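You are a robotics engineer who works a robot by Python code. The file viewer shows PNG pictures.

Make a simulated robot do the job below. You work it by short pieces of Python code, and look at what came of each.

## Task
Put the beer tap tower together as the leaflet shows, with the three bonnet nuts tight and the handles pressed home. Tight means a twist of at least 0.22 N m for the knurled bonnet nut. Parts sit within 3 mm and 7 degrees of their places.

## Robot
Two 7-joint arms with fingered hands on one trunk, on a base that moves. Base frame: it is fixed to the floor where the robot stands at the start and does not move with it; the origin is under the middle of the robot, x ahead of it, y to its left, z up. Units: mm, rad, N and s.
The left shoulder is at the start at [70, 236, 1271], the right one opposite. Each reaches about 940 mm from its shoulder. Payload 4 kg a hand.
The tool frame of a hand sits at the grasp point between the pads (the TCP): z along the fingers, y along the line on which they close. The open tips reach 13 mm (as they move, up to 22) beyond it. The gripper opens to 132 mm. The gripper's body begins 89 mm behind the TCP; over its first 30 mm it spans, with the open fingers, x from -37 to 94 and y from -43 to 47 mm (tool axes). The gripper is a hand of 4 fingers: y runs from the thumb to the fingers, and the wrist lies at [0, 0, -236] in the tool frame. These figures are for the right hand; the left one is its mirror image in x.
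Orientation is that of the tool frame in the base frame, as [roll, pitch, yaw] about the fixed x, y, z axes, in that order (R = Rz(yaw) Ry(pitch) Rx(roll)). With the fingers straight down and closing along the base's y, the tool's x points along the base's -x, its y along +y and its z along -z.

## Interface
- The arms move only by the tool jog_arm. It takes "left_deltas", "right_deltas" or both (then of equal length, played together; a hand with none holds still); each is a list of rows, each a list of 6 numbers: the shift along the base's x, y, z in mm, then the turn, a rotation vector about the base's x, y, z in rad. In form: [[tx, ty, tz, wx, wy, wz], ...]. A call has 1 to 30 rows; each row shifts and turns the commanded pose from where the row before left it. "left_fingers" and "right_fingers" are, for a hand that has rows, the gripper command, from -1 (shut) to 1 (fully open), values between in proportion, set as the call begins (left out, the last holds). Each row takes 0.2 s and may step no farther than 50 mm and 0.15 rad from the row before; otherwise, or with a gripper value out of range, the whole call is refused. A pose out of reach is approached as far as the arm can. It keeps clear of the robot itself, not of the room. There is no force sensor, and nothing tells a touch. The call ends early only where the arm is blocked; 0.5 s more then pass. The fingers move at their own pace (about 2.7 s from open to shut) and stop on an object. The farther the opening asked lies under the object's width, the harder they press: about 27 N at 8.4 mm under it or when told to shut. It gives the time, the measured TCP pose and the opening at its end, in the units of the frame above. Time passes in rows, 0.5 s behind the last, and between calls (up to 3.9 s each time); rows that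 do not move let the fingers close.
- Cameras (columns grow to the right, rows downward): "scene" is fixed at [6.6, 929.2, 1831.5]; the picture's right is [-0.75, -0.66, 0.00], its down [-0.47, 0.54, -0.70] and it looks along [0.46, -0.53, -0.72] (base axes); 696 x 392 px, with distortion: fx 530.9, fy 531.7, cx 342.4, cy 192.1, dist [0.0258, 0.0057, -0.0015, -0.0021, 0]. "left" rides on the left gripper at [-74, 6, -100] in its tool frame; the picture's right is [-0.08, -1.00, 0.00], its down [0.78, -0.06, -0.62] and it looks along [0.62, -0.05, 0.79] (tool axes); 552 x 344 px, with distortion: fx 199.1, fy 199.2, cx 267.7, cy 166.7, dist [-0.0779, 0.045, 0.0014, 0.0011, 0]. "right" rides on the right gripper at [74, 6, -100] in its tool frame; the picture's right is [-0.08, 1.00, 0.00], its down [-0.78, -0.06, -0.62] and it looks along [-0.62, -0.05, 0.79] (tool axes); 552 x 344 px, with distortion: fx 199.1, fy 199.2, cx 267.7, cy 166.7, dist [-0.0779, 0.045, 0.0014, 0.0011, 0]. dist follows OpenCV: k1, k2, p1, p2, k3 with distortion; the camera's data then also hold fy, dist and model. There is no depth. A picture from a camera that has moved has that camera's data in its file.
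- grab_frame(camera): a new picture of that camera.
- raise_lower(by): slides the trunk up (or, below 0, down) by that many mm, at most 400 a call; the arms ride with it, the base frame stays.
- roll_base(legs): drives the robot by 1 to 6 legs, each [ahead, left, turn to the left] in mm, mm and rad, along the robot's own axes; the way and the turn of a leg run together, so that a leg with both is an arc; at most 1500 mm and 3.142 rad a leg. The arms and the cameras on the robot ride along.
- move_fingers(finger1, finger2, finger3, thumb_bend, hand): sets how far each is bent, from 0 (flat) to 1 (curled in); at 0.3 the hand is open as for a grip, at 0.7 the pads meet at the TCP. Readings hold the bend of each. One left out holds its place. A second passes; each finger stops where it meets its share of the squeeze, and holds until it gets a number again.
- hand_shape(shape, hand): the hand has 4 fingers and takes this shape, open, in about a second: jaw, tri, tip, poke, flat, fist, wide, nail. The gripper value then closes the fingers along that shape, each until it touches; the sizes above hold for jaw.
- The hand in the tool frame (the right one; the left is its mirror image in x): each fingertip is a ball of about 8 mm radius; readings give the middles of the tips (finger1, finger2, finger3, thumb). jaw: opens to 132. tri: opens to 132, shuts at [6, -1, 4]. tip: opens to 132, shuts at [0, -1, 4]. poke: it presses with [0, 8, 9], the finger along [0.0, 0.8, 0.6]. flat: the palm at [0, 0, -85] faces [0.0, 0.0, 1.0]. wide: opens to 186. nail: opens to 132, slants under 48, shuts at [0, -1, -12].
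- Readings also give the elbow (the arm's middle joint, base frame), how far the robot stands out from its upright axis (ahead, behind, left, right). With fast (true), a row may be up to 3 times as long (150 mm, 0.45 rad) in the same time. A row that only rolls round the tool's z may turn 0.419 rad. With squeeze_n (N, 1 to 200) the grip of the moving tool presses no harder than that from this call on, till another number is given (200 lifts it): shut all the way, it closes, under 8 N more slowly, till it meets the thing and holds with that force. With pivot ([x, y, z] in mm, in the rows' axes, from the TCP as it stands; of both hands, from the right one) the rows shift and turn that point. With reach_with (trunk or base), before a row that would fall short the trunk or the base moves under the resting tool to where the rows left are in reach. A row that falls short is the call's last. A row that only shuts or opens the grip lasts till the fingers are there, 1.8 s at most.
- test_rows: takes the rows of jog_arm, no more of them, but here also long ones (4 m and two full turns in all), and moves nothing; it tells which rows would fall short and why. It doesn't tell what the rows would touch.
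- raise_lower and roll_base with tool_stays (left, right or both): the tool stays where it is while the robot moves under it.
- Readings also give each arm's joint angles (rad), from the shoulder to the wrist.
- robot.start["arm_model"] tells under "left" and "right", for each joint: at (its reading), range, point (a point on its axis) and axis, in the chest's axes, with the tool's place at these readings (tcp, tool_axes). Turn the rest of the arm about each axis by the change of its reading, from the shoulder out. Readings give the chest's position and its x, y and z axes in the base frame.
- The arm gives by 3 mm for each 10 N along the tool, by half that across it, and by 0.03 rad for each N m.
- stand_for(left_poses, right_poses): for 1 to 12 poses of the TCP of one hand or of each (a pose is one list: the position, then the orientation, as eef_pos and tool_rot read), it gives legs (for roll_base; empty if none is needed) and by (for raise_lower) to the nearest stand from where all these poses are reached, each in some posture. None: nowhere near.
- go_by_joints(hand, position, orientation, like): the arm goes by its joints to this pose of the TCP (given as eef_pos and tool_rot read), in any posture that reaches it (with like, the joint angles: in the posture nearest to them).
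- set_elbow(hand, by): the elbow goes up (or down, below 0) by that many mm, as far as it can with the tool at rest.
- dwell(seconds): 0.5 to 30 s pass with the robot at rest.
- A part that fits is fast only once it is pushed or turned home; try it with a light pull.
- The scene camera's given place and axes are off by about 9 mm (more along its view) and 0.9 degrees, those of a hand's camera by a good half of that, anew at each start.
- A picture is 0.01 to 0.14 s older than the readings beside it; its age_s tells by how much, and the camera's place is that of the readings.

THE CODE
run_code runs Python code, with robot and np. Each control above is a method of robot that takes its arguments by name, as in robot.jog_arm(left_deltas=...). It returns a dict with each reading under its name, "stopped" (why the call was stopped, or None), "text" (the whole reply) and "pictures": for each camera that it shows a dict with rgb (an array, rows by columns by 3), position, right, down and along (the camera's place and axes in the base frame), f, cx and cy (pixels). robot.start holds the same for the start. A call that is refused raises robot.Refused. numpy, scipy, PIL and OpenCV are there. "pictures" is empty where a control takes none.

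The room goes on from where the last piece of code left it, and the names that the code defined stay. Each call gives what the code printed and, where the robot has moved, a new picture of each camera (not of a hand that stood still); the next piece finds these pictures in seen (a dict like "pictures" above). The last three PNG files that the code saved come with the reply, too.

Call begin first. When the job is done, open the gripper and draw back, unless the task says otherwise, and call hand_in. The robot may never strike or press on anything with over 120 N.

Request:
begin()

```text
The code runs in /workdir/runs/start0.
t: 0.0
left_eef_pos: [405.4, 384.3, 1192.6]
left_tool_rot: [-3.138, 0.001, 3.141]
left_finger_gap: 132.0
left_shape: jaw
left_bend: [0.3, 0.3, 0.3, 0.3]
left_fingertips: [[-22.9, 74.2, 5.0], [-0.3, 74.6, 5.1], [22.8, 74.0, 5.2], [0.4, -76.3, 3.5]]
left_joint angles: [-0.063, 2.367, 0.3, 2.059, -1.278, 0.771, -2.379]
left_elbow: [117.5, 470.4, 1522.8]
right_eef_pos: [336.4, -2.1, 1250.1]
right_tool_rot: [-3.141, -0.001, -3.141]
right_finger_gap: 132.0
right_shape: jaw
right_bend: [0.3, 0.3, 0.3, 0.3]
right_fingertips: [[23.0, 74.0, 4.8], [0.0, 73.5, 4.5], [-24.0, 74.7, 5.2], [0.3, -74.5, 4.3]]
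right_joint angles: [2.435, 0.272, -1.513, 1.983, -1.459, 0.874, 1.789]
right_elbow: [293.0, -297.0, 1535.3]
trunk travel left (down, up): [-750.0, 190.0]
robot x, y, heading: [-2.0, 0.6, 0.003]
stands out: [506.0, 288.0, 558.0, 356.0]
chest position: [3.1, 2.3, 1270.8]
chest axes: [[1.0, 0.0, -0.0024], [0.0, 1.0, -0.0013], [0.0024, 0.0013, 1.0]]
at 0 s; pictures: scene, right, left
```

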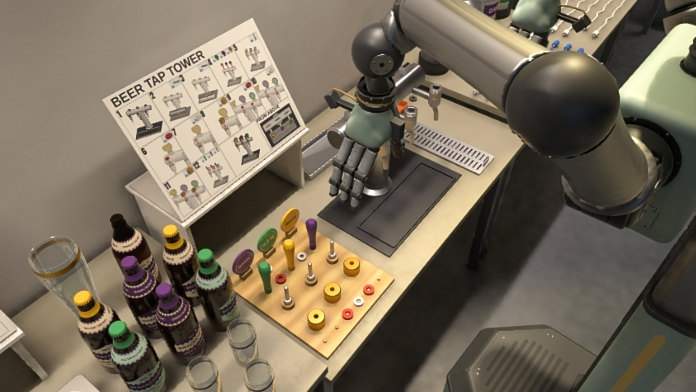

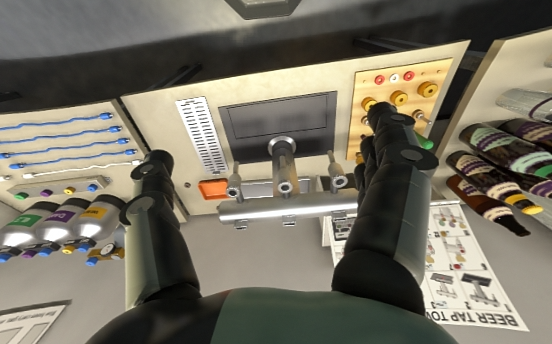

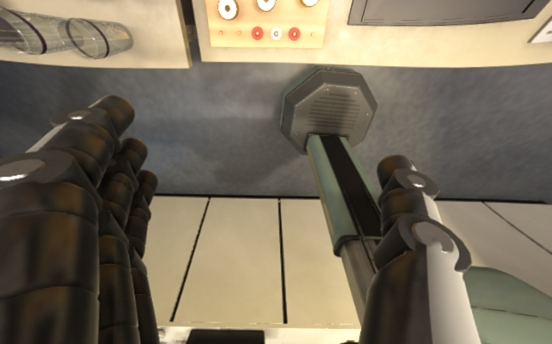

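```python
import numpy as np, cv2
from PIL import Image
print(robot.start.keys())
P=robot.start['pictures']
for k,v in P.items():
    print(k,{a:(b if a!='rgb' else b.shape) for a,b in v.items()})
print(robot.start['arm_model'])
def save(img,name,scale=1,box=None):
    if box is not None:
        img=img[box[1]:box[3],box[0]:box[2]]
    im=cv2.resize(img,None,fx=scale,fy=scale,interpolation=cv2.INTER_CUBIC)
    Image.fromarray(im).save(name)
save(P['scene']['rgb'],'a.png',5,(90,10,320,230))
save(P['scene']['rgb'],'b.png',5,(210,190,420,370))
save(P['right']['rgb'][::-1,::-1].copy(),'c.png',3)
```

```text
dict_keys(['stopped', 'text', 't', 'left_eef_pos', 'left_tool_rot', 'left_finger_gap', 'left_shape', 'left_bend', 'left_fingertips', 'left_joint angles', 'left_elbow', 'right_eef_pos', 'right_tool_rot', 'right_finger_gap', 'right_shape', 'right_bend', 'right_fingertips', 'right_joint angles', 'right_elbow', 'trunk travel left (down, up)', 'robot x, y, heading', 'stands out', 'chest position', 'chest axes', 'pictures', 'arm_model'])
scene {'position': array([   6.6,  929.2, 1831.5]), 'right': array([-0.7542, -0.6566,  0.    ]), 'down': array([-0.4696,  0.5394, -0.6989]), 'along': array([ 0.4589, -0.5271, -0.7152]), 'f': 530.9, 'cx': 342.4, 'cy': 192.1, 'fy': 531.7, 'dist': array([ 0.0258,  0.0057, -0.0015, -0.0021,  0.    ]), 'model': 'radial', 'age_s': 0.032, 'rgb': (392, 696, 3)}
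right {'position': array([ 263.8,    3.1, 1349.2]), 'right': array([7.66e-02, 9.97e-01, 2.00e-04]), 'down': array([ 0.7864, -0.0605,  0.6147]), 'along': array([ 0.6129, -0.047 , -0.7888]), 'f': 199.1, 'cx': 267.7, 'cy': 166.7, 'fy': 199.2, 'dist': array([-0.0779,  0.045 ,  0.0014,  0.0011,  0.    ]), 'model': 'radial', 'age_s': 0.043, 'rgb': (344, 552, 3)}
left {'position': array([ 479.7,  391.6, 1293.7]), 'right': array([ 0.0771, -0.9971,  0.0015]), 'down': array([-0.7846, -0.0598,  0.6171]), 'along': array([-0.6152, -0.0487, -0.7868]), 'f': 199.1, 'cx': 267.7, 'cy': 166.7, 'fy': 199.2, 'dist': array([-0.0779,  0.045 ,  0.0014,  0.0011,  0.    ]), 'model': 'radial', 'age_s': 0.021, 'rgb': (344, 552, 3)}
{'left': {'at': [-0.0637, 2.36684, 0.30072, 2.05914, -1.2781, 0.77161, -2.37941], 'range': [[-1.15192, 2.96706], [-0.40143, 2.56563], [-2.56563, 2.56563], [0.03491, 2.51327], [-1.46608, 1.46608], [-2.00713, 2.00713], [-3.00197, 3.00197]], 'point': [[66.9, 160.7, 0.6], [66.9, 233.9, 0.7], [71.5, 306.7, 75.2], [112.4, 470.0, 253.4], [361.1, 342.0, 218.2], [399.1, 381.7, 162.1], [399.3, 381.7, 107.1]], 'axis': [[0.0, -1.0, -0.0013], [0.9981, 0.0001, -0.0612], [-0.0437, -0.6987, -0.7141], [0.2547, 0.6834, -0.6842], [-0.4918, -0.5177, -0.7001], [-0.7237, 0.6901, -0.0019], [-0.004, -0.0015, 1.0]], 'slides': [False, False, False, False, False, False, False], 'tcp': [400.1, 382.0, -74.2], 'tool_axes': [[-1.0, -0.0006, -0.004], [-0.0006, 1.0, 0.0015], [0.004, 0.0015, -1.0]]}, 'right': {'at': [2.43456, 0.27262, -1.5125, 1.98217, -1.45962, 0.87458, 1.78826], 'range': [[-1.15192, 2.96706], [-0.40143, 2.56563], [-2.56563, 2.56563], [0.03491, 2.51327], [-1.46608, 1.46608], [-2.00713, 2.00713], [-3.00197, 3.00197]], 'point': [[66.9, -163.9, 0.2], [66.9, -237.1, 0.1], [131.9, -265.3, 76.6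], [287.6, -300.8, 262.6], [270.7, -19.4, 267.1], [329.6, -6.4, 217.0], [329.8, -6.3, 162.0]], 'axis': [[0.0, -1.0, -0.0013], [0.7619, 0.0008, -0.6477], [0.6237, -0.2702, 0.7334], [-0.7708, -0.0569, 0.6346], [0.6236, 0.1367, 0.7697], [-0.2152, 0.9766, 0.0009], [0.0035, 0.0017, -1.0]], 'slides': [False, False, False, False, False, False, False], 'tcp': [330.5, -6.0, -19.3], 'tool_axes': [[-1.0, 0.0006, -0.0035], [0.0006, 1.0, 0.0017], [0.0035, 0.0017, -1.0]]}}
at 0 s; pictures: a.png, b.png, c.png
```

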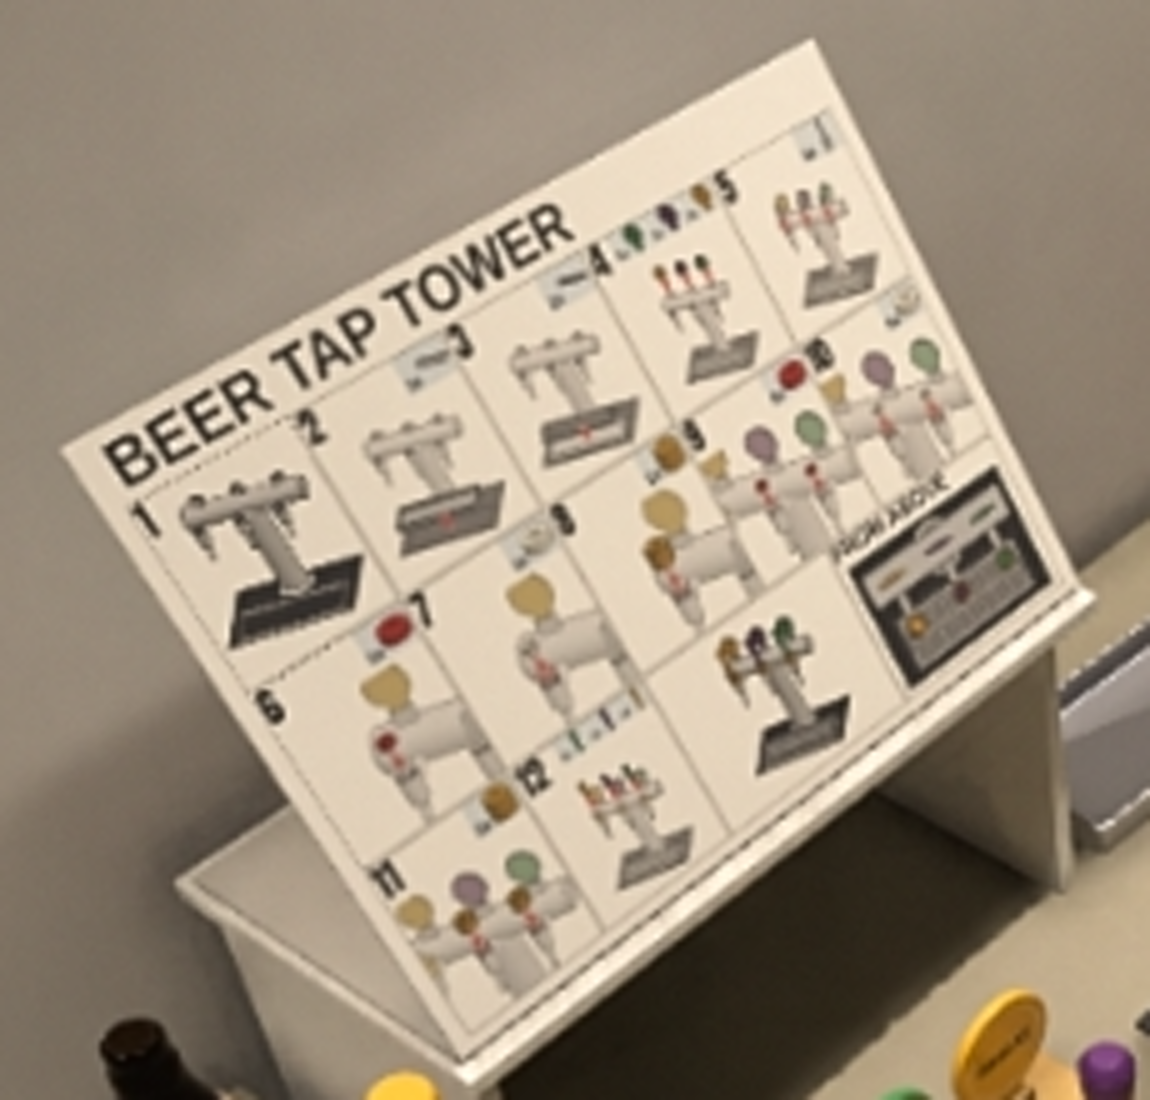

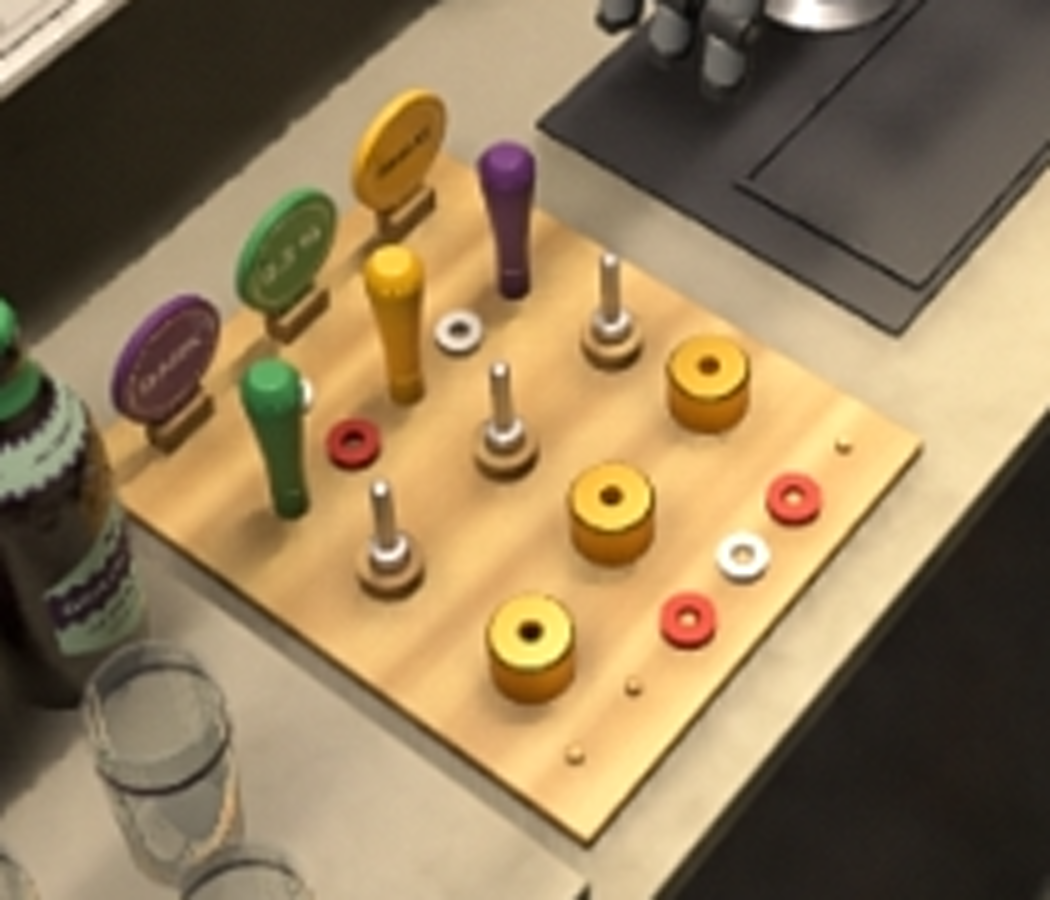

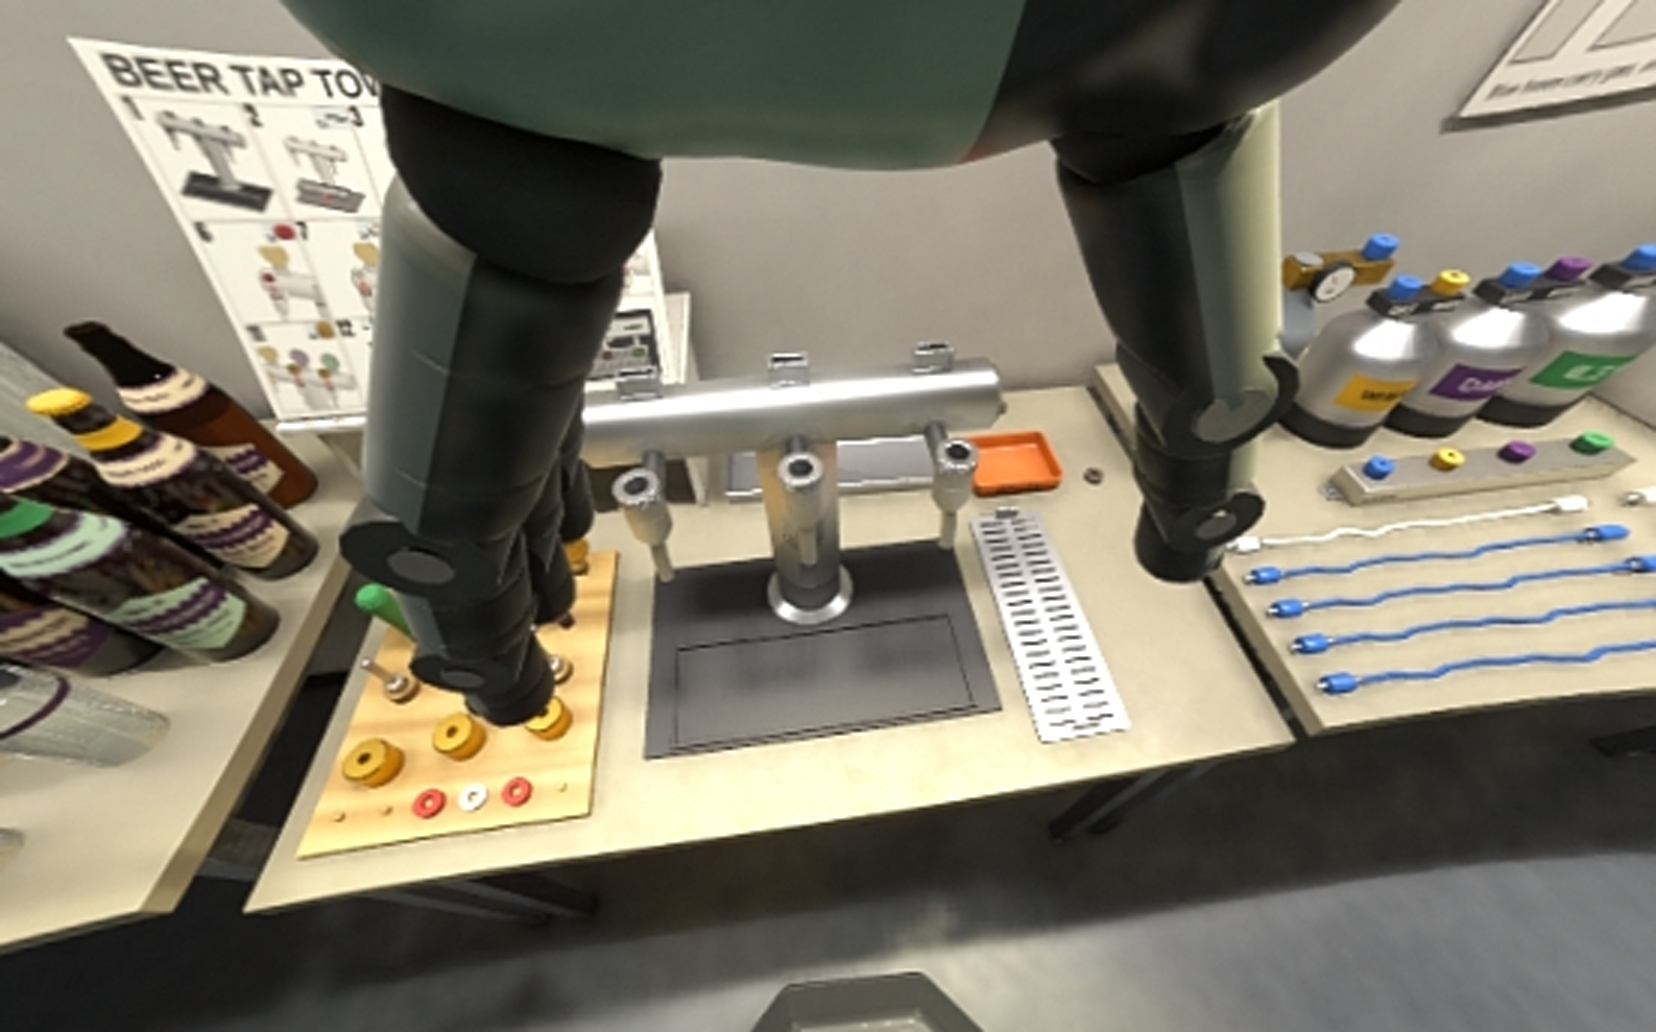

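```python
from scipy.spatial.transform import Rotation as Rot
import time
def Kd(p):
    return np.array([[p['f'],0,p['cx']],[0,p['fy'],p['cy']],[0,0,1.]]),np.array(p['dist'],float)
def Rc(p):
    M=np.array([p['right'],p['down'],p['along']],float).T
    U,_,Vt=np.linalg.svd(M); return U@Vt
def ray(p,uv):
    K,d=Kd(p)
    x=cv2.undistortPointsIter(np.array([[uv]],float),K,d,None,None,(cv2.TERM_CRITERIA_COUNT|cv2.TERM_CRITERIA_EPS,100,1e-9))[0,0]
    v=Rc(p)@np.array([x[0],x[1],1.]); return np.array(p['position'],float),v/np.linalg.norm(v)
def proj(p,X):
    K,d=Kd(p); X=np.atleast_2d(np.array(X,float))
    Xc=(X-p['position'])@Rc(p)
    return cv2.projectPoints(Xc,np.zeros(3),np.zeros(3),K,d)[0][:,0]
def tri(obs):
    A=np.zeros((3,3));b=np.zeros(3)
    for p,uv in obs:
        o,v=ray(p,uv);M=np.eye(3)-np.outer(v,v);A+=M;b+=M@o
    X=np.linalg.solve(A,b)
    return X,[np.round(proj(p,X)[0]-uv,1) for p,uv in obs]
def onz(p,uv,z):
    o,v=ray(p,uv); return o+v*(z-o[2])/v[2]
np.set_printoptions(precision=1,suppress=True,linewidth=160)
S0=P['scene'];R0=P['right'];L0=P['left']
def fl(u,v): return (551-(u-1)/3,343-(v-1)/3)
print('board near-left',tri([(S0,(210+588/5,190+840/5)),(R0,fl(298,857))]))
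print('board near-right',tri([(S0,(210+920/5,190+447/5)),(R0,fl(590,815))]))
print('leaflet TL',tri([(S0,(90+62/5,10+447/5)),(R0,fl(68,38))]))
print('leaflet BL',tri([(S0,(90+462/5,10+1060/5)),(R0,fl(280,420))]))
print('mat near-left',tri([(S0,(210+898/5,190+335/5)),(R0,fl(645,757))]))
print('tap right',tri([(S0,(436,88)),(R0,fl(957,455))]))
print('tap mid',tri([(S0,(412,110)),(R0,fl(800,468))]))
```

```text
board near-left (array([400.9, 522.8, 719.2]), [array([1.1, 0.9]), array([-0.2,  1.2])])
board near-right (array([418.7, 253.5, 715. ]), [array([0.9, 0.6]), array([0. , 0.9])])
leaflet TL (array([ 936. ,  584.3, 1197. ]), [array([0.5, 2.1]), array([0.9, 2.4])])
leaflet BL (array([784.7, 574.5, 934.8]), [array([0.8, 1.5]), array([0. , 1.2])])
mat near-left (array([471.8, 204.7, 715.3]), [array([0.3, 0.3]), array([0. , 0.4])])
tap right (array([ 580.7, -102.2, 1030.9]), [array([0.5, 1.2]), array([-0.2,  1.5])])
tap mid (array([ 572. ,   16.7, 1033.6]), [array([0.4, 0.8]), array([-0.1,  1. ])])
at 0 s; pictures: none, as the robot has not moved
```

```python
ST=dict(robot.start)
LOG=[]
def upd(r):
    global ST
    for k,v in r.items():
        if k not in('pictures',): ST[k]=v
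    if r.get('stopped'): print('STOPPED:',r['stopped'])
    return r
def pos(h): return np.array(ST[h+'_eef_pos'],float)
def rot(h): return Rot.from_euler('xyz',ST[h+'_tool_rot']).as_matrix()
def RZ(a): return Rot.from_rotvec([0,0,np.radians(a)]).as_matrix()
def RY(a): return Rot.from_rotvec([0,np.radians(a),0]).as_matrix()
def RX(a): return Rot.from_rotvec([np.radians(a),0,0]).as_matrix()
DOWN=np.diag([-1.,1,-1])
def eul(R): return Rot.from_matrix(R).as_euler('xyz')
def show(h):
    print(h,'pos',pos(h),'rot',np.round(np.degrees(ST[h+'_tool_rot']),1),'gap',ST[h+'_finger_gap'],'q',ST[h+'_joint angles'],'elb',ST[h+'_elbow'],'t',ST['t'])
def mkrows(dp,dw,step=40,wstep=0.13):
    n=int(max(1,np.ceil(np.linalg.norm(dp)/step),np.ceil(np.linalg.norm(dw)/wstep)))
    return [list(map(float,np.r_[np.array(dp)/n,np.array(dw)/n]))]*n
def jog(h,rows,f=None,**kw):
    r=None
    for i in range(0,len(rows),30):
        a={h+'_deltas':rows[i:i+30]}
        if f is not None: a[h+'_fingers']=float(f)
        r=upd(robot.jog_arm(**a,**kw))
        if r.get('stopped'): break
    return r
def delta(h,p=None,R=None):
    dp=np.zeros(3) if p is None else np.array(p,float)-pos(h)
    dw=np.zeros(3) if R is None else Rot.from_matrix(R@rot(h).T).as_rotvec()
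    return dp,dw
def go(h,p=None,R=None,step=40,wstep=0.13,f=None,**kw):
    dp,dw=delta(h,p,R)
    return jog(h,mkrows(dp,dw,step,wstep),f,**kw)
def rel(h,dp,dw=(0,0,0),step=40,wstep=0.13,f=None,**kw):
    return jog(h,mkrows(np.array(dp,float),np.array(dw,float),step,wstep),f,**kw)
def test(h,p=None,R=None):
    dp,dw=delta(h,p,R)
    r=robot.test_rows(**{h+'_deltas':[list(map(float,np.r_[dp,dw]))]})
    print(r['text'])
def grab(c):
    r=robot.grab_frame(camera=c); return r['pictures'][c]
r=jog('left',[[0,0,0,0,0,np.pi/8]]*8)
print(r['text'])
RL=RZ(180)@DOWN
test('left',[640,390,1130],RY(-25)@RL)
```

```text
t: 2.8
left_eef_pos: [404.7, 384.8, 1194.1]
left_tool_rot: [3.138, -0.001, 0.003]
left_finger_gap: 132.0
left_shape: jaw
left_bend: [0.3, 0.3, 0.3, 0.3]
left_fingertips: [[-22.9, 74.2, 5.0], [-0.3, 74.6, 5.1], [22.8, 74.0, 5.2], [0.4, -76.3, 3.5]]
left_joint angles: [-0.061, 2.361, 0.304, 2.063, -1.283, 0.771, 0.766]
left_elbow: [115.2, 474.6, 1520.3]
right_eef_pos: [336.1, -2.1, 1250.1]
right_tool_rot: [-3.139, -0.001, 3.14]
right_finger_gap: 132.0
right_shape: jaw
right_bend: [0.3, 0.3, 0.3, 0.3]
right_fingertips: [[23.0, 74.0, 4.8], [0.0, 73.5, 4.5], [-24.0, 74.7, 5.2], [0.3, -74.5, 4.3]]
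right_joint angles: [2.435, 0.272, -1.513, 1.981, -1.461, 0.876, 1.789]
right_elbow: [292.4, -298.7, 1533.4]
left joints allow a turn about the tool's z of: [3.84, -2.269]
trunk travel left (down, up): [-750.0, 190.0]
robot x, y, heading: [-2.0, 0.6, 0.003]
stands out: [460.0, 288.0, 559.0, 356.0]
chest position: [3.1, 2.3, 1270.9]
chest axes: [[1.0, 0.0, -0.0024], [0.0, 1.0, -0.0012], [0.0024, 0.0012, 1.0]]
every row is in reach
left fingertips at the last pose, as now bent (base frame): [[621.0, 315.0, 1115.0], [642.0, 315.0, 1125.0], [663.0, 315.0, 1135.0], [642.0, 465.0, 1127.0]]
at 3 s; pictures: scene, left
```

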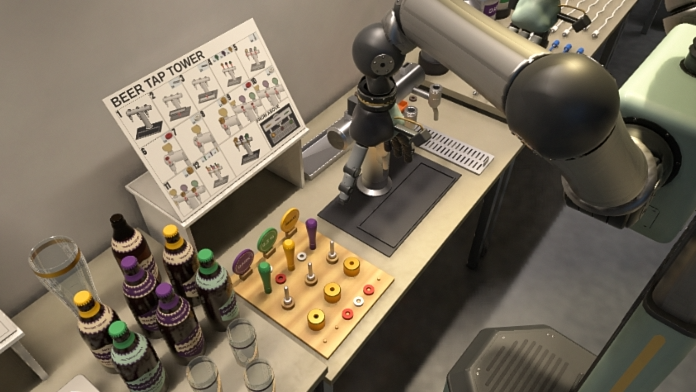

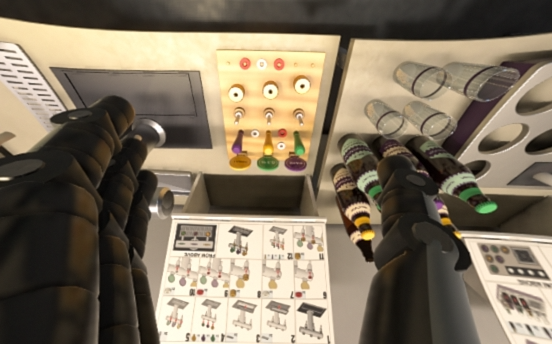

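```python
L1=seen['left']
r=go('left',[640,390,1150],RY(-22)@RL)
L2=r['pictures']['left']
r=go('left',[770,390,1120],RY(-22)@RL,step=30)
show('left')
L3=r['pictures']['left']
def up(p): return p['rgb'][::-1,::-1].copy()
save(up(L2),'a.png',3)
save(up(L3),'b.png',3)
```

```text
Traceback (most recent call last):
  File "code4", line 4, in <module>
    L2=r['pictures']['left']
       ~~~~~~~~~~~~~^^^^^^^^
KeyError: 'left'
at 5 s; pictures: scene, left
```

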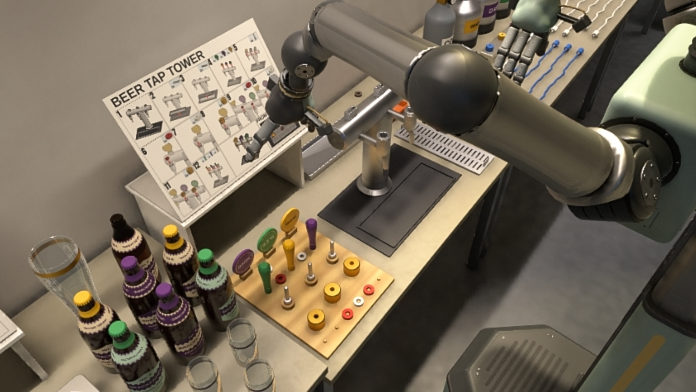

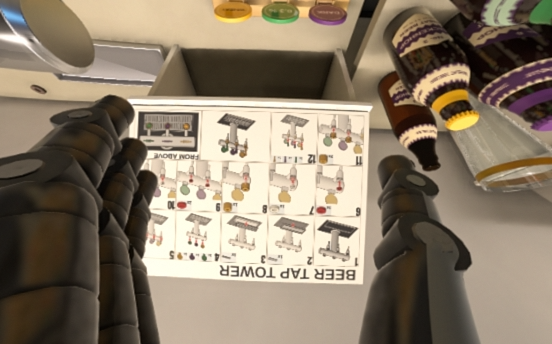

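```python
L2=seen['left'];S2=seen['scene']
def up(p): return p['rgb'][::-1,::-1].copy()
r=go('left',[790,480,1110],RY(-22)@RL,step=30)
show('left')
L3=grab('left')
r=go('left',[790,370,1110],step=30)
L4=grab('left')
r=go('left',[790,270,1110],step=30)
L5=grab('left')
show('left')
save(up(L3),'a.png',3)
save(up(L4),'b.png',3)
save(up(L5),'c.png',3)
```

```text
left pos [ 760.5  462.4 1117.6] rot [-179.7  -22.1   -0.5] gap 132.0 q [-1.141, 2.545, 0.951, 0.738, -1.166, 0.45, 0.216] elb [351.3, 410.5, 1379.5] t 7.0
left pos [ 766.3  417.3 1114.3] rot [-179.9  -22.7   -0.5] gap 132.1 q [-1.136, 2.553, 0.998, 0.85, -1.155, 0.375, 0.326] elb [354.4, 407.0, 1383.8] t 8.5
at 8 s; pictures: scene, left, a.png, b.png, c.png
```

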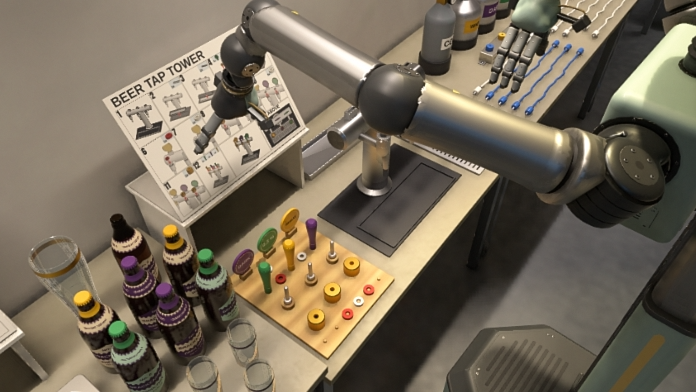

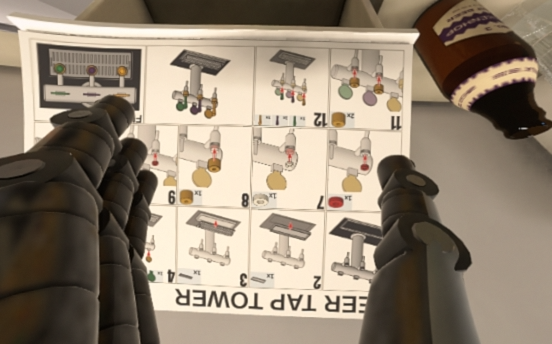

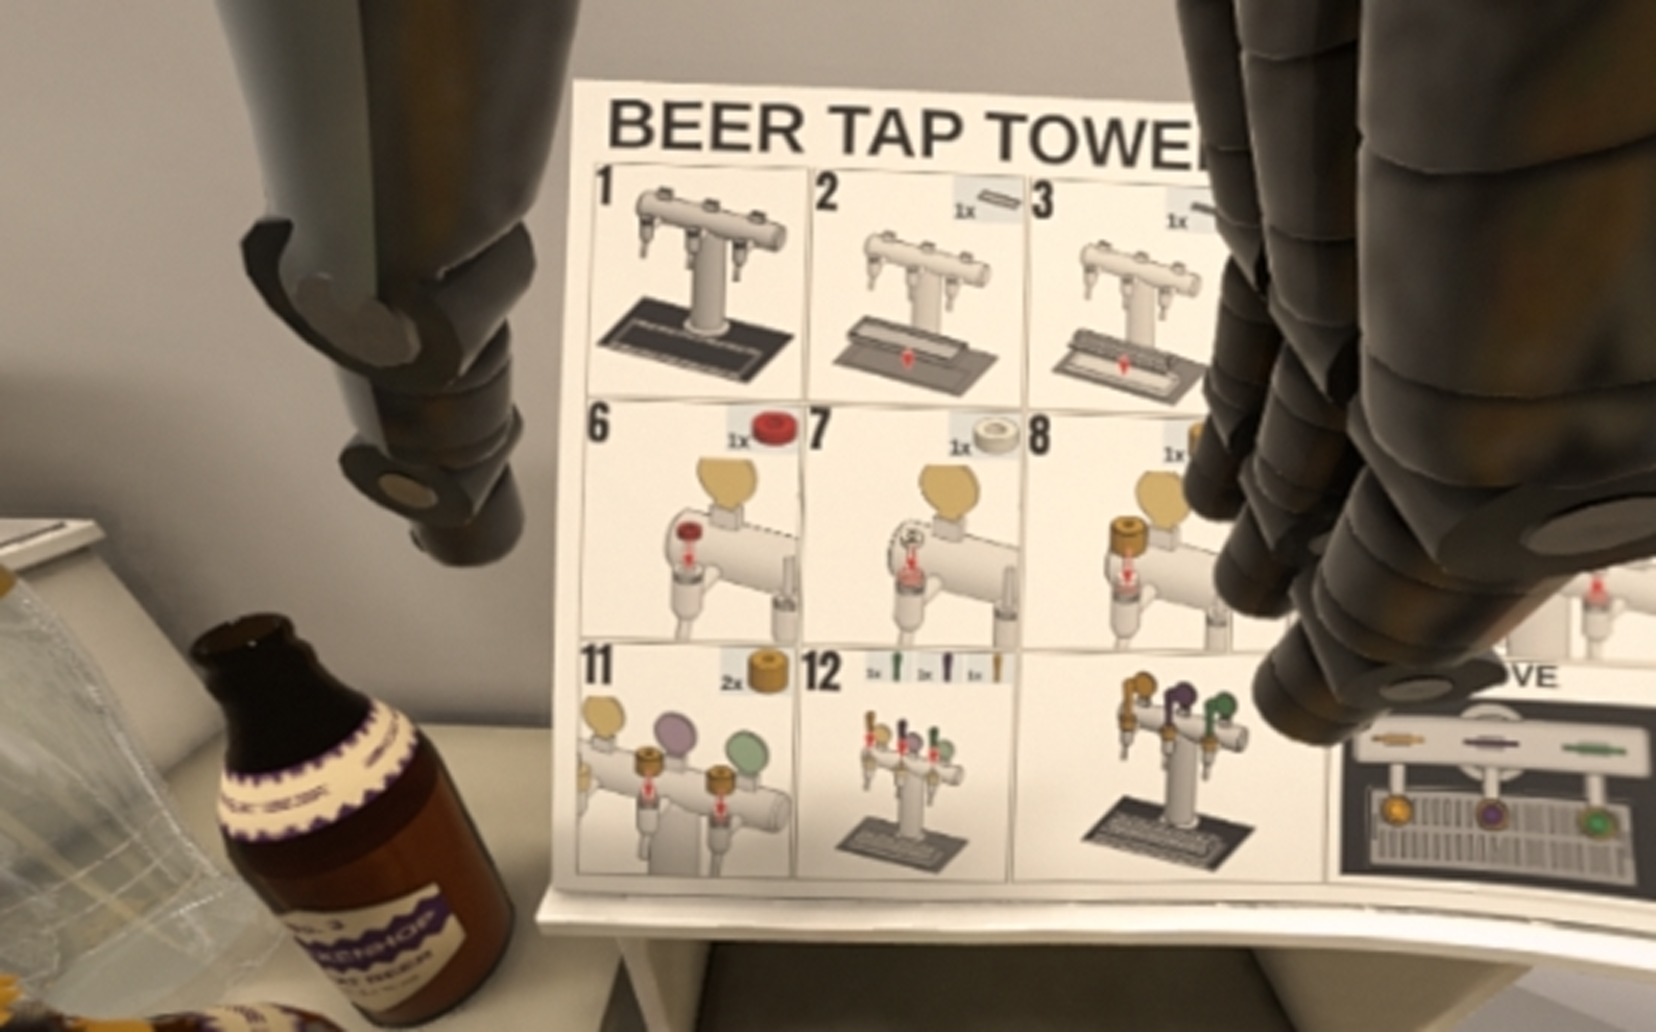

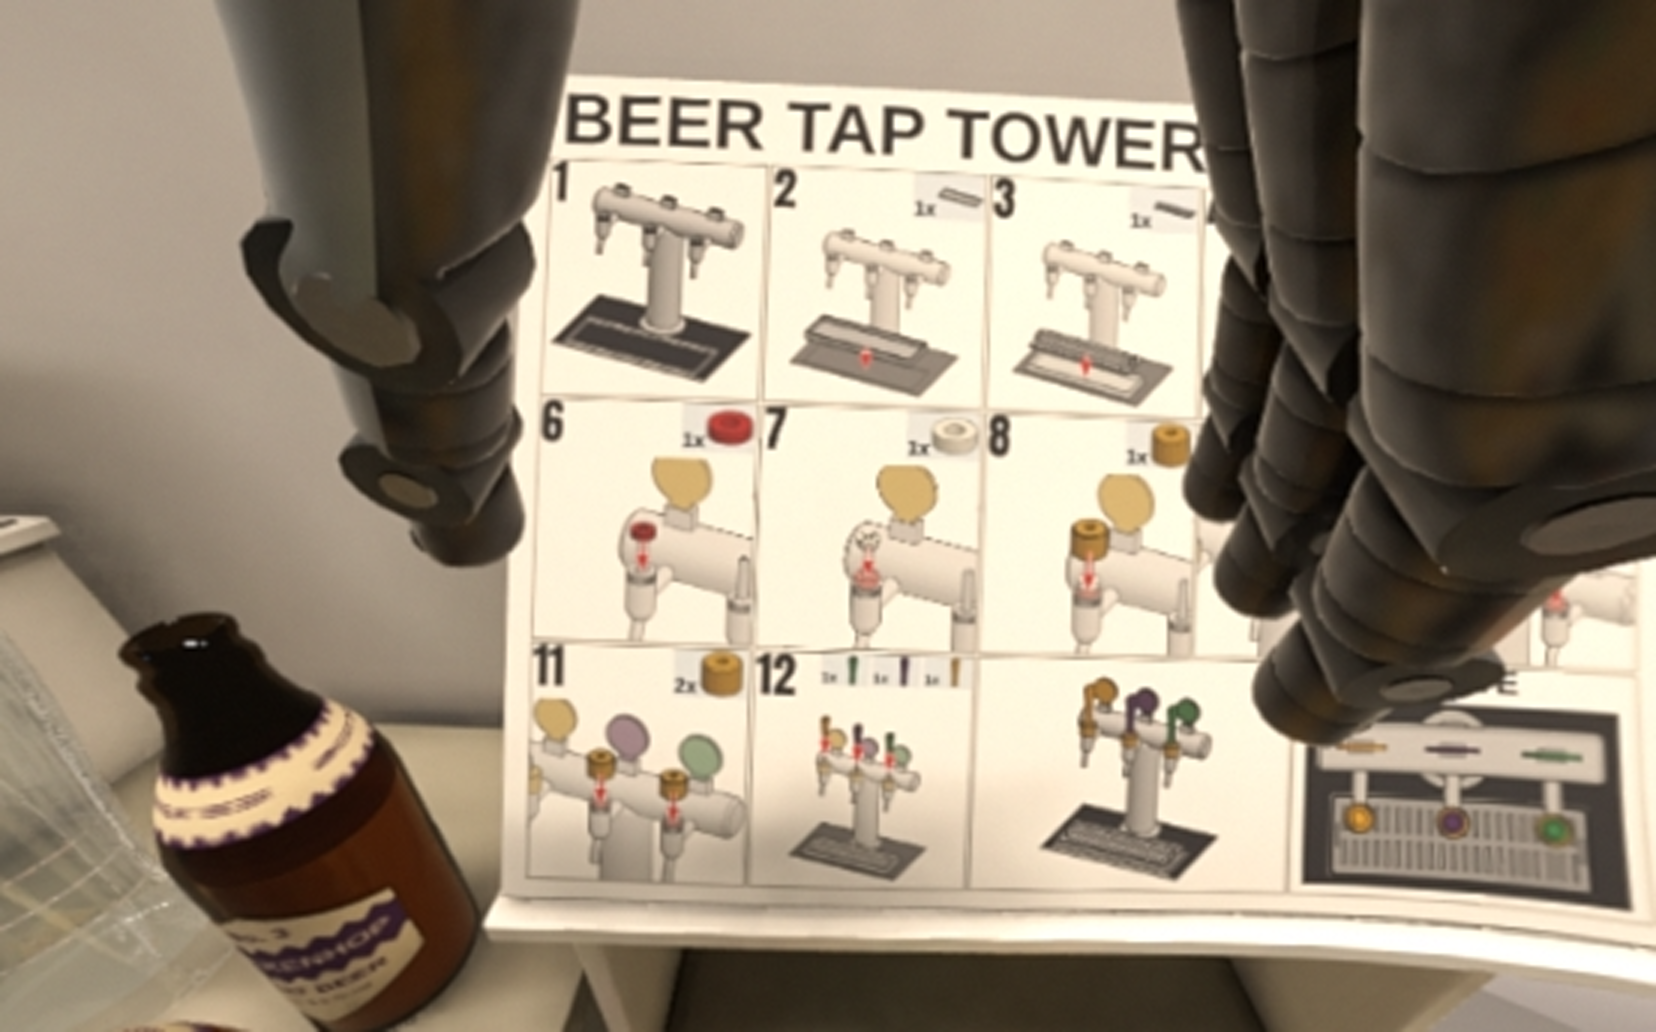

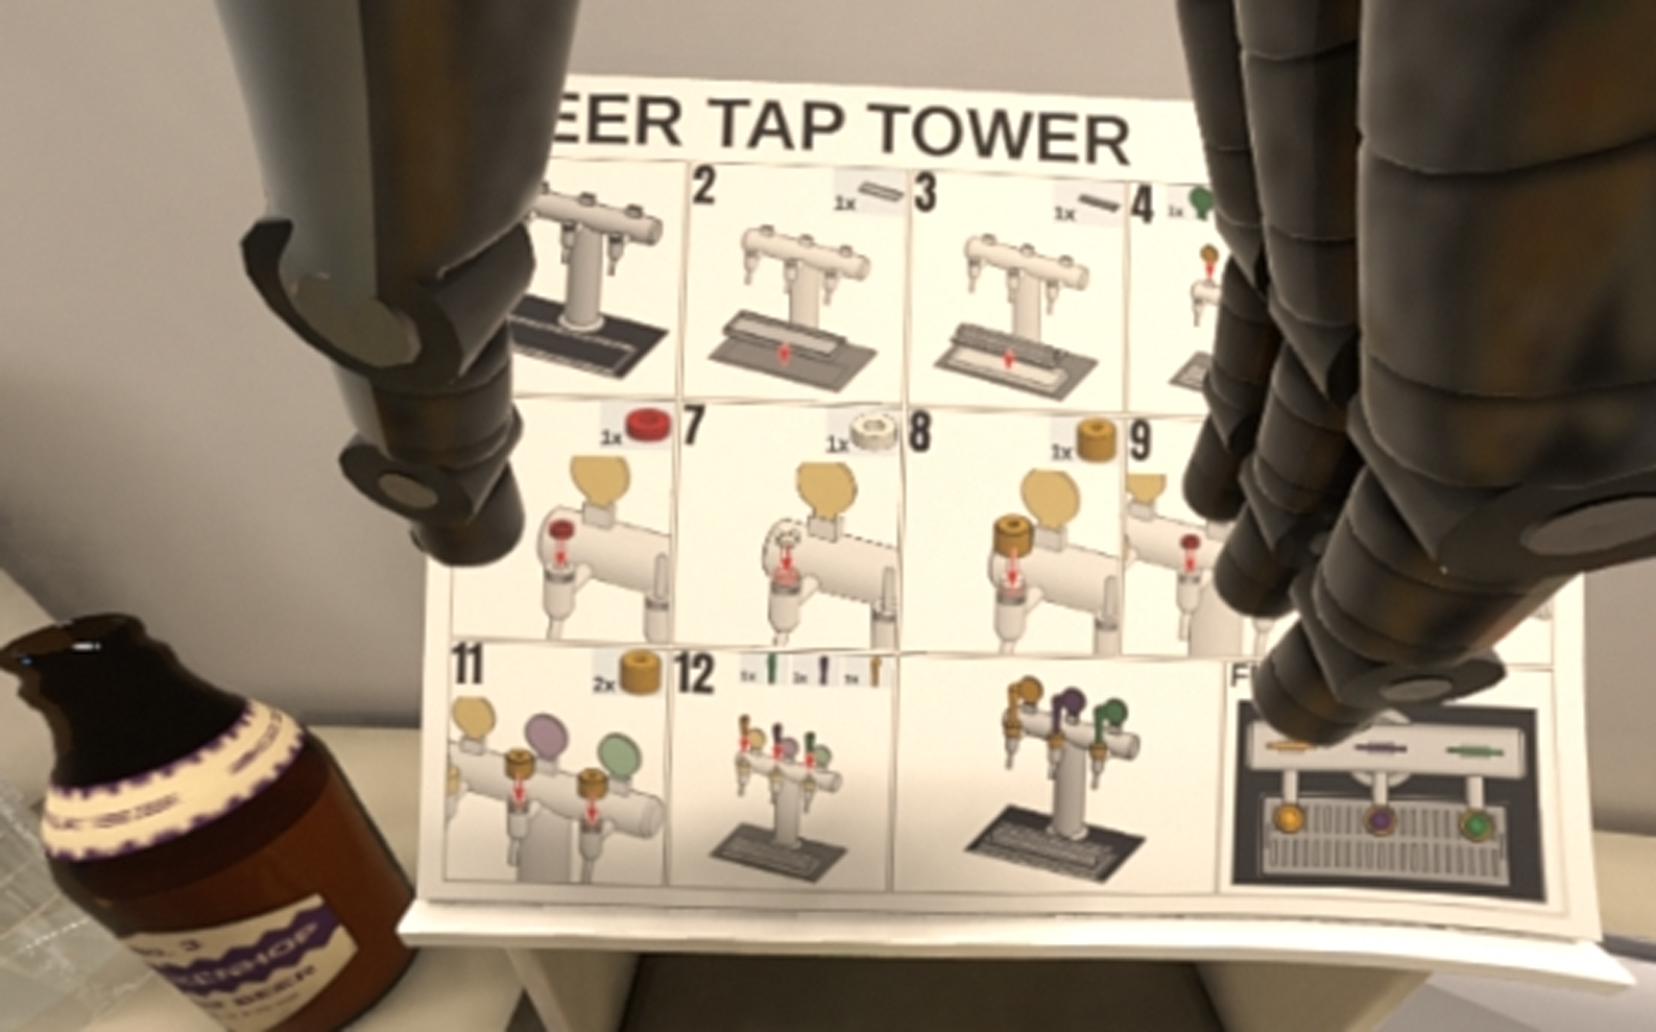

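```python
print(r['text'])
def jog(h,rows,f=None,**kw):
    r=None
    for i in range(0,len(rows),30):
        a={h+'_deltas':rows[i:i+30]}
        if f is not None: a[h+'_fingers']=float(f)
        r=upd(robot.jog_arm(**a,**kw))
        extra=[l for l in r['text'].split('\n') if not l.startswith(('t:','left_','right_','trunk travel','robot x','stands out','chest ','left joints allow','right joints allow'))]
        if extra: print('NOTE:',extra)
        if r.get('stopped'): break
    return r
r=go('left',[735,400,1125],RY(-22)@RL,step=30)
test('left',[735,290,1125])
r=go('left',[735,290,1125],step=30)
show('left')
L6=grab('left')
save(up(L6),'a.png',4,(130,0,450,320))
```

```text
t: 8.5
left_eef_pos: [766.3, 417.3, 1114.3]
left_tool_rot: [-3.139, -0.397, -0.009]
left_finger_gap: 132.1
left_shape: jaw
left_bend: [0.3, 0.3, 0.3, 0.3]
left_fingertips: [[-22.9, 74.2, 5.0], [-0.3, 74.6, 5.1], [22.8, 74.0, 5.2], [0.4, -76.3, 3.5]]
left_joint angles: [-1.136, 2.553, 0.998, 0.85, -1.155, 0.375, 0.326]
left_elbow: [354.4, 407.0, 1383.8]
left hand out of reach, approached as far as the arm can: row 2 (row 2: joint 1, 2 at its end (1 is at the shoulder); short by 31.0 mm and 0.0 rad)
right_eef_pos: [336.2, -2.9, 1249.4]
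right_tool_rot: [-3.139, -0.001, -3.141]
right_finger_gap: 132.0
right_shape: jaw
right_bend: [0.3, 0.3, 0.3, 0.3]
right_fingertips: [[23.0, 74.0, 4.8], [0.0, 73.5, 4.5], [-24.0, 74.7, 5.2], [0.3, -74.5, 4.3]]
right_joint angles: [2.436, 0.271, -1.51, 1.983, -1.461, 0.878, 1.792]
right_elbow: [291.2, -297.9, 1529.4]
left joints allow a turn about the tool's z of: [3.316, -2.618]
trunk travel left (down, up): [-750.0, 190.0]
robot x, y, heading: [-2.0, 0.6, 0.003]
stands out: [800.0, 288.0, 506.0, 355.0]
chest position: [5.0, 1.3, 1270.7]
chest axes: [[1.0, 0.0, -0.0036], [0.0, 1.0, -0.0015], [0.0036, 0.0015, 1.0]]
every row is in reach
left fingertips at the last pose, as now bent (base frame): [[717.0, 217.0, 1114.0], [738.0, 218.0, 1122.0], [759.0, 218.0, 1131.0], [737.0, 368.0, 1123.0]]
left pos [ 734.7  289.7 1125.2] rot [180.  -22.2   0.1] gap 132.1 q [-1.145, 2.555, 1.257, 1.185, -1.306, 0.138, 0.614] elb [352.2, 402.2, 1388.2] t 10.8
at 11 s; pictures: scene, left, a.png
```

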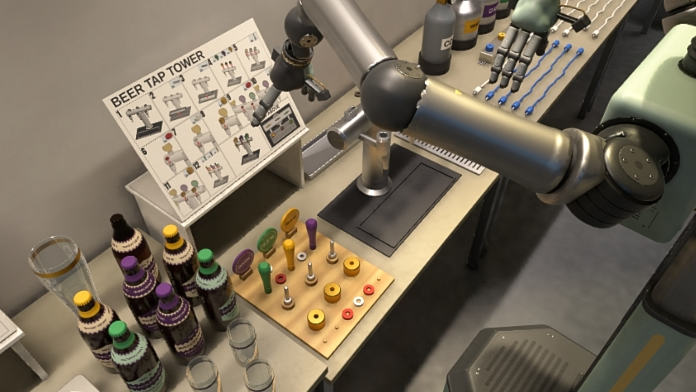

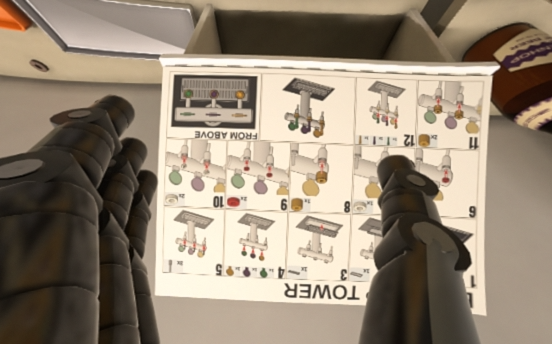

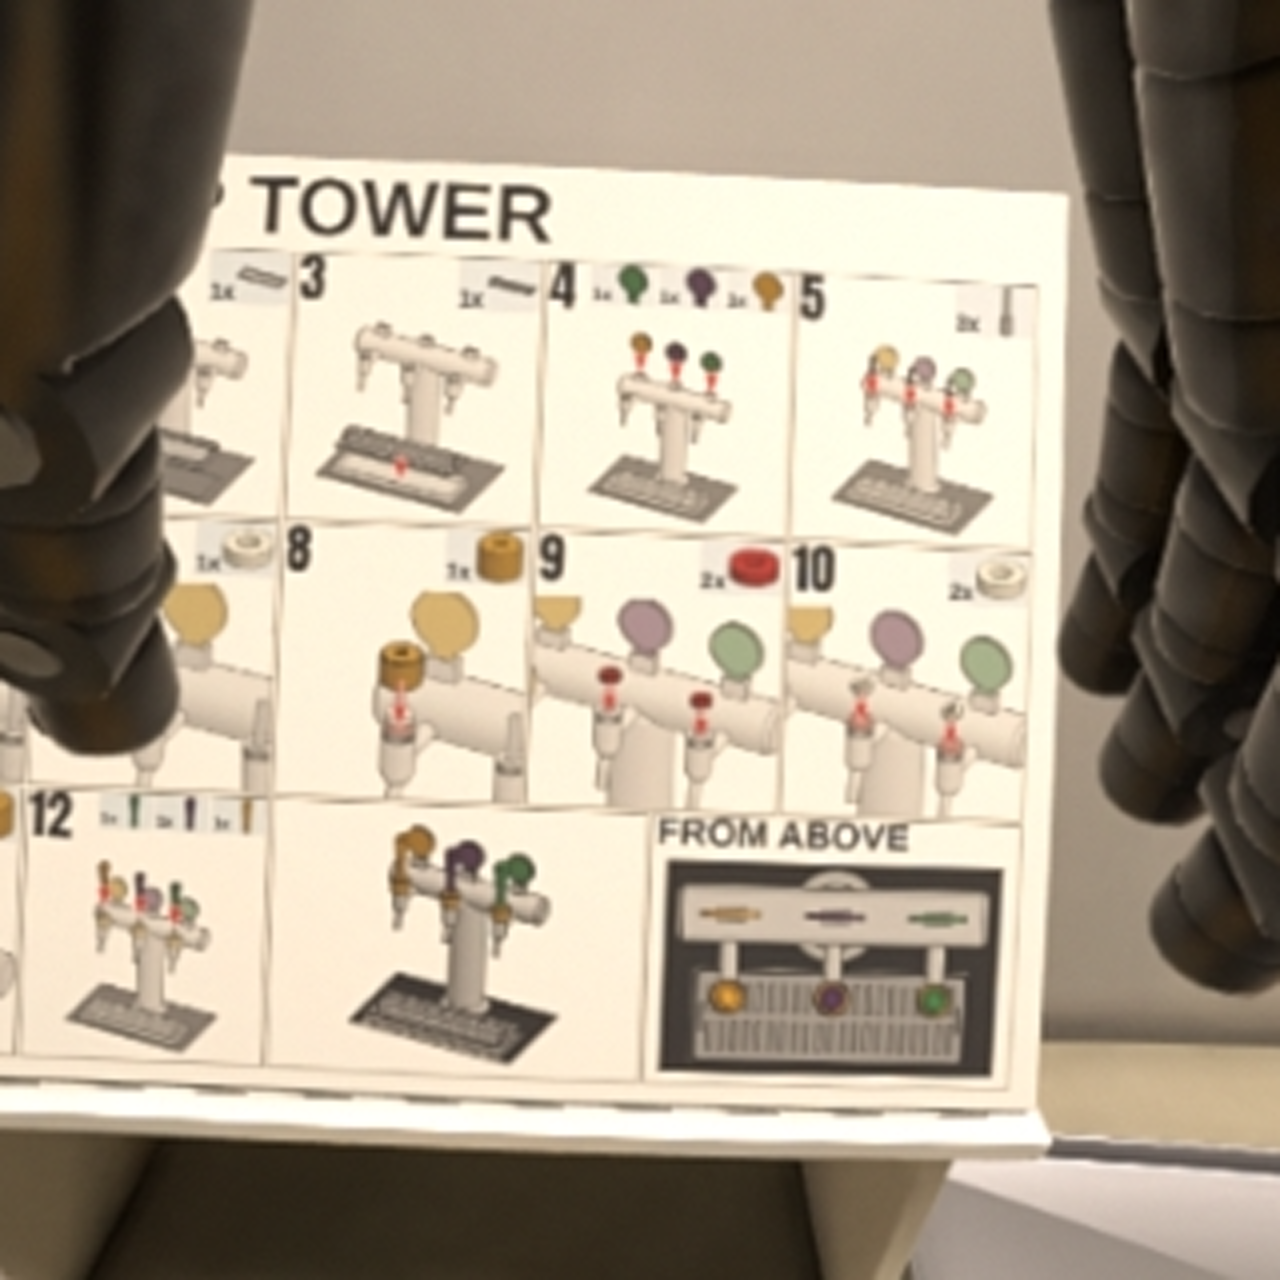

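```python
AM=robot.start['arm_model']
from scipy.optimize import least_squares
def chest():
    return np.array(ST['chest position'],float),np.array(ST['chest axes'],float).T
def fk(h,q,ch=None,full=False):
    m=AM[h];R=np.eye(3);t=np.zeros(3);pts=[]
    for i in range(7):
        a=np.array(m['axis'][i]);a=a/np.linalg.norm(a);p=np.array(m['point'][i])
        pts.append(R@p+t)
        Ri=Rot.from_rotvec(a*(q[i]-m['at'][i])).as_matrix()
        t=R@(p-Ri@p)+t;R=R@Ri
    p=R@np.array(m['tcp'])+t;Rt=R@np.array(m['tool_axes']).T
    c,C=chest() if ch is None else ch
    if full: return c+C@p,C@Rt,np.array([c+C@x for x in pts])
    return c+C@p,C@Rt
for h in('left','right'):
    p,R=fk(h,ST[h+'_joint angles']);print(p,pos(h),np.degrees(Rot.from_matrix(R@rot(h).T).as_rotvec()))
def ik(h,p,R,q0,ch=None,w=0.5):
    rg=np.array(AM[h]['range']);lo,hi=rg[:,0]+.02,rg[:,1]-.02
    mid=(lo+hi)/2;half=(hi-lo)/2
    def f(q):
        a,B=fk(h,q,ch)
        return np.r_[a-p,300*Rot.from_matrix(B@R.T).as_rotvec(),w*((q-mid)/half)**3]
    s=least_squares(f,np.clip(q0,lo+1e-3,hi-1e-3),bounds=(lo,hi),max_nfev=80)
    return s.x,np.linalg.norm(s.fun[:6])
def iks(h,p,R,n=12,ch=None):
    rg=np.array(AM[h]['range']);out=[];rs=np.random.RandomState(0)
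    for i in range(n):
        q,e=ik(h,np.array(p,float),R,rs.uniform(rg[:,0],rg[:,1]),ch)
        if e<2 and not any(np.abs(q-o).max()<.3 for o in out): out.append(q)
    for q in out: print(np.round(q,2).tolist(),'elbow',fk(h,q,ch,True)[2][3],'margin',round(np.min(np.minimum(q-rg[:,0],rg[:,1]-q)),2))
    return out
t0=time.time()
for p in([520,390,1100],[520,390,730],[580,130,1060]):
    print(p);iks('left',p,RL)
print(time.time()-t0)
```

```text
[ 731.8  289.4 1129.2] [ 734.7  289.7 1125.2] [-0.1 -0.1 -0. ]
[ 333.7   -4.4 1250.8] [ 336.5   -2.7 1249.4] [ 0.1 -0.1 -0.1]
[520, 390, 1100]
[-0.56, 2.41, 0.43, 1.75, -1.12, 0.62, 0.74] elbow [ 238.7  456.9 1481.7] margin 0.15
[2.32, -0.27, 2.18, 1.76, 1.07, 0.64, 1.71] elbow [ 334.4  168.9 1489.7] margin 0.14
[2.44, 0.85, -2.44, 1.7, -1.36, 0.5, 0.66] elbow [ 246.3  484.3 1441.2] margin 0.11
[520, 390, 730]
[1.03, 0.9, -1.43, 1.31, -1.2, -0.24, 0.34] elbow [ 278.5  489.1 1149.6] margin 0.27
[1.48, -0.19, 2.22, 1.39, 0.9, 0.02, 1.91] elbow [ 414.   194.4 1218.1] margin 0.21
[0.26, 0.05, 0.43, 1.47, -0.35, -1.73, -1.65] elbow [186.4 267.4 942.4] margin 0.27
[1.31, 0.88, -1.91, 1.37, -1.0, -0.06, 0.49] elbow [ 303.4  485.7 1197.1] margin 0.46
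[580, 130, 1060]
[2.16, 0.31, -2.21, 1.55, -1.14, 0.57, 1.19] elbow [ 363.   317.3 1443.6] margin 0.32
6.010012626647949
at 11 s; pictures: none, as the robot has not moved
```

```python
r=go('left',[600,350,1160],RY(-15)@RL)
r=go('left',[450,350,1150],RL)
show('left')
try:
    r=upd(robot.go_by_joints(hand='left',position=[450,330,1120],orientation=list(eul(RL)),like=[2.3,0.8,-2.2,1.9,-1.3,0.6,0.8]))
    print(r['text'])
except robot.Refused as e: print('refused',e)
```

```text
left pos [ 452.4  347.6 1149.3] rot [-179.9    0.1   -0.1] gap 132.1 q [-0.361, 2.328, 0.543, 2.009, -1.281, 0.642, 0.88] elb [184.9, 478.5, 1497.4] t 13.6
t: 20.1
left_eef_pos: [449.1, 329.8, 1119.4]
left_tool_rot: [3.137, 0.001, 0.002]
left_finger_gap: 132.1
left_shape: jaw
left_bend: [0.3, 0.3, 0.3, 0.3]
left_fingertips: [[-22.9, 74.2, 5.0], [-0.3, 74.6, 5.1], [22.8, 74.0, 5.2], [0.4, -76.3, 3.5]]
left_joint angles: [2.513, 0.953, -2.262, 2.04, -1.461, 0.499, 0.934]
left_elbow: [216.4, 504.1, 1437.6]
right_eef_pos: [336.6, -3.4, 1249.0]
right_tool_rot: [-3.139, -0.001, -3.141]
right_finger_gap: 132.0
right_shape: jaw
right_bend: [0.3, 0.3, 0.3, 0.3]
right_fingertips: [[23.0, 74.0, 4.8], [0.0, 73.5, 4.5], [-24.0, 74.7, 5.2], [0.3, -74.5, 4.3]]
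right_joint angles: [2.435, 0.272, -1.513, 1.984, -1.457, 0.874, 1.791]
right_elbow: [291.1, -299.5, 1532.9]
trunk travel left (down, up): [-750.0, 190.0]
robot x, y, heading: [-2.0, 0.6, 0.003]
stands out: [504.0, 288.0, 589.0, 356.0]
chest position: [3.5, 0.3, 1270.9]
chest axes: [[1.0, 0.0, -0.0027], [0.0, 1.0, -0.0012], [0.0027, 0.0012, 1.0]]
at 20 s; pictures: scene, left
```

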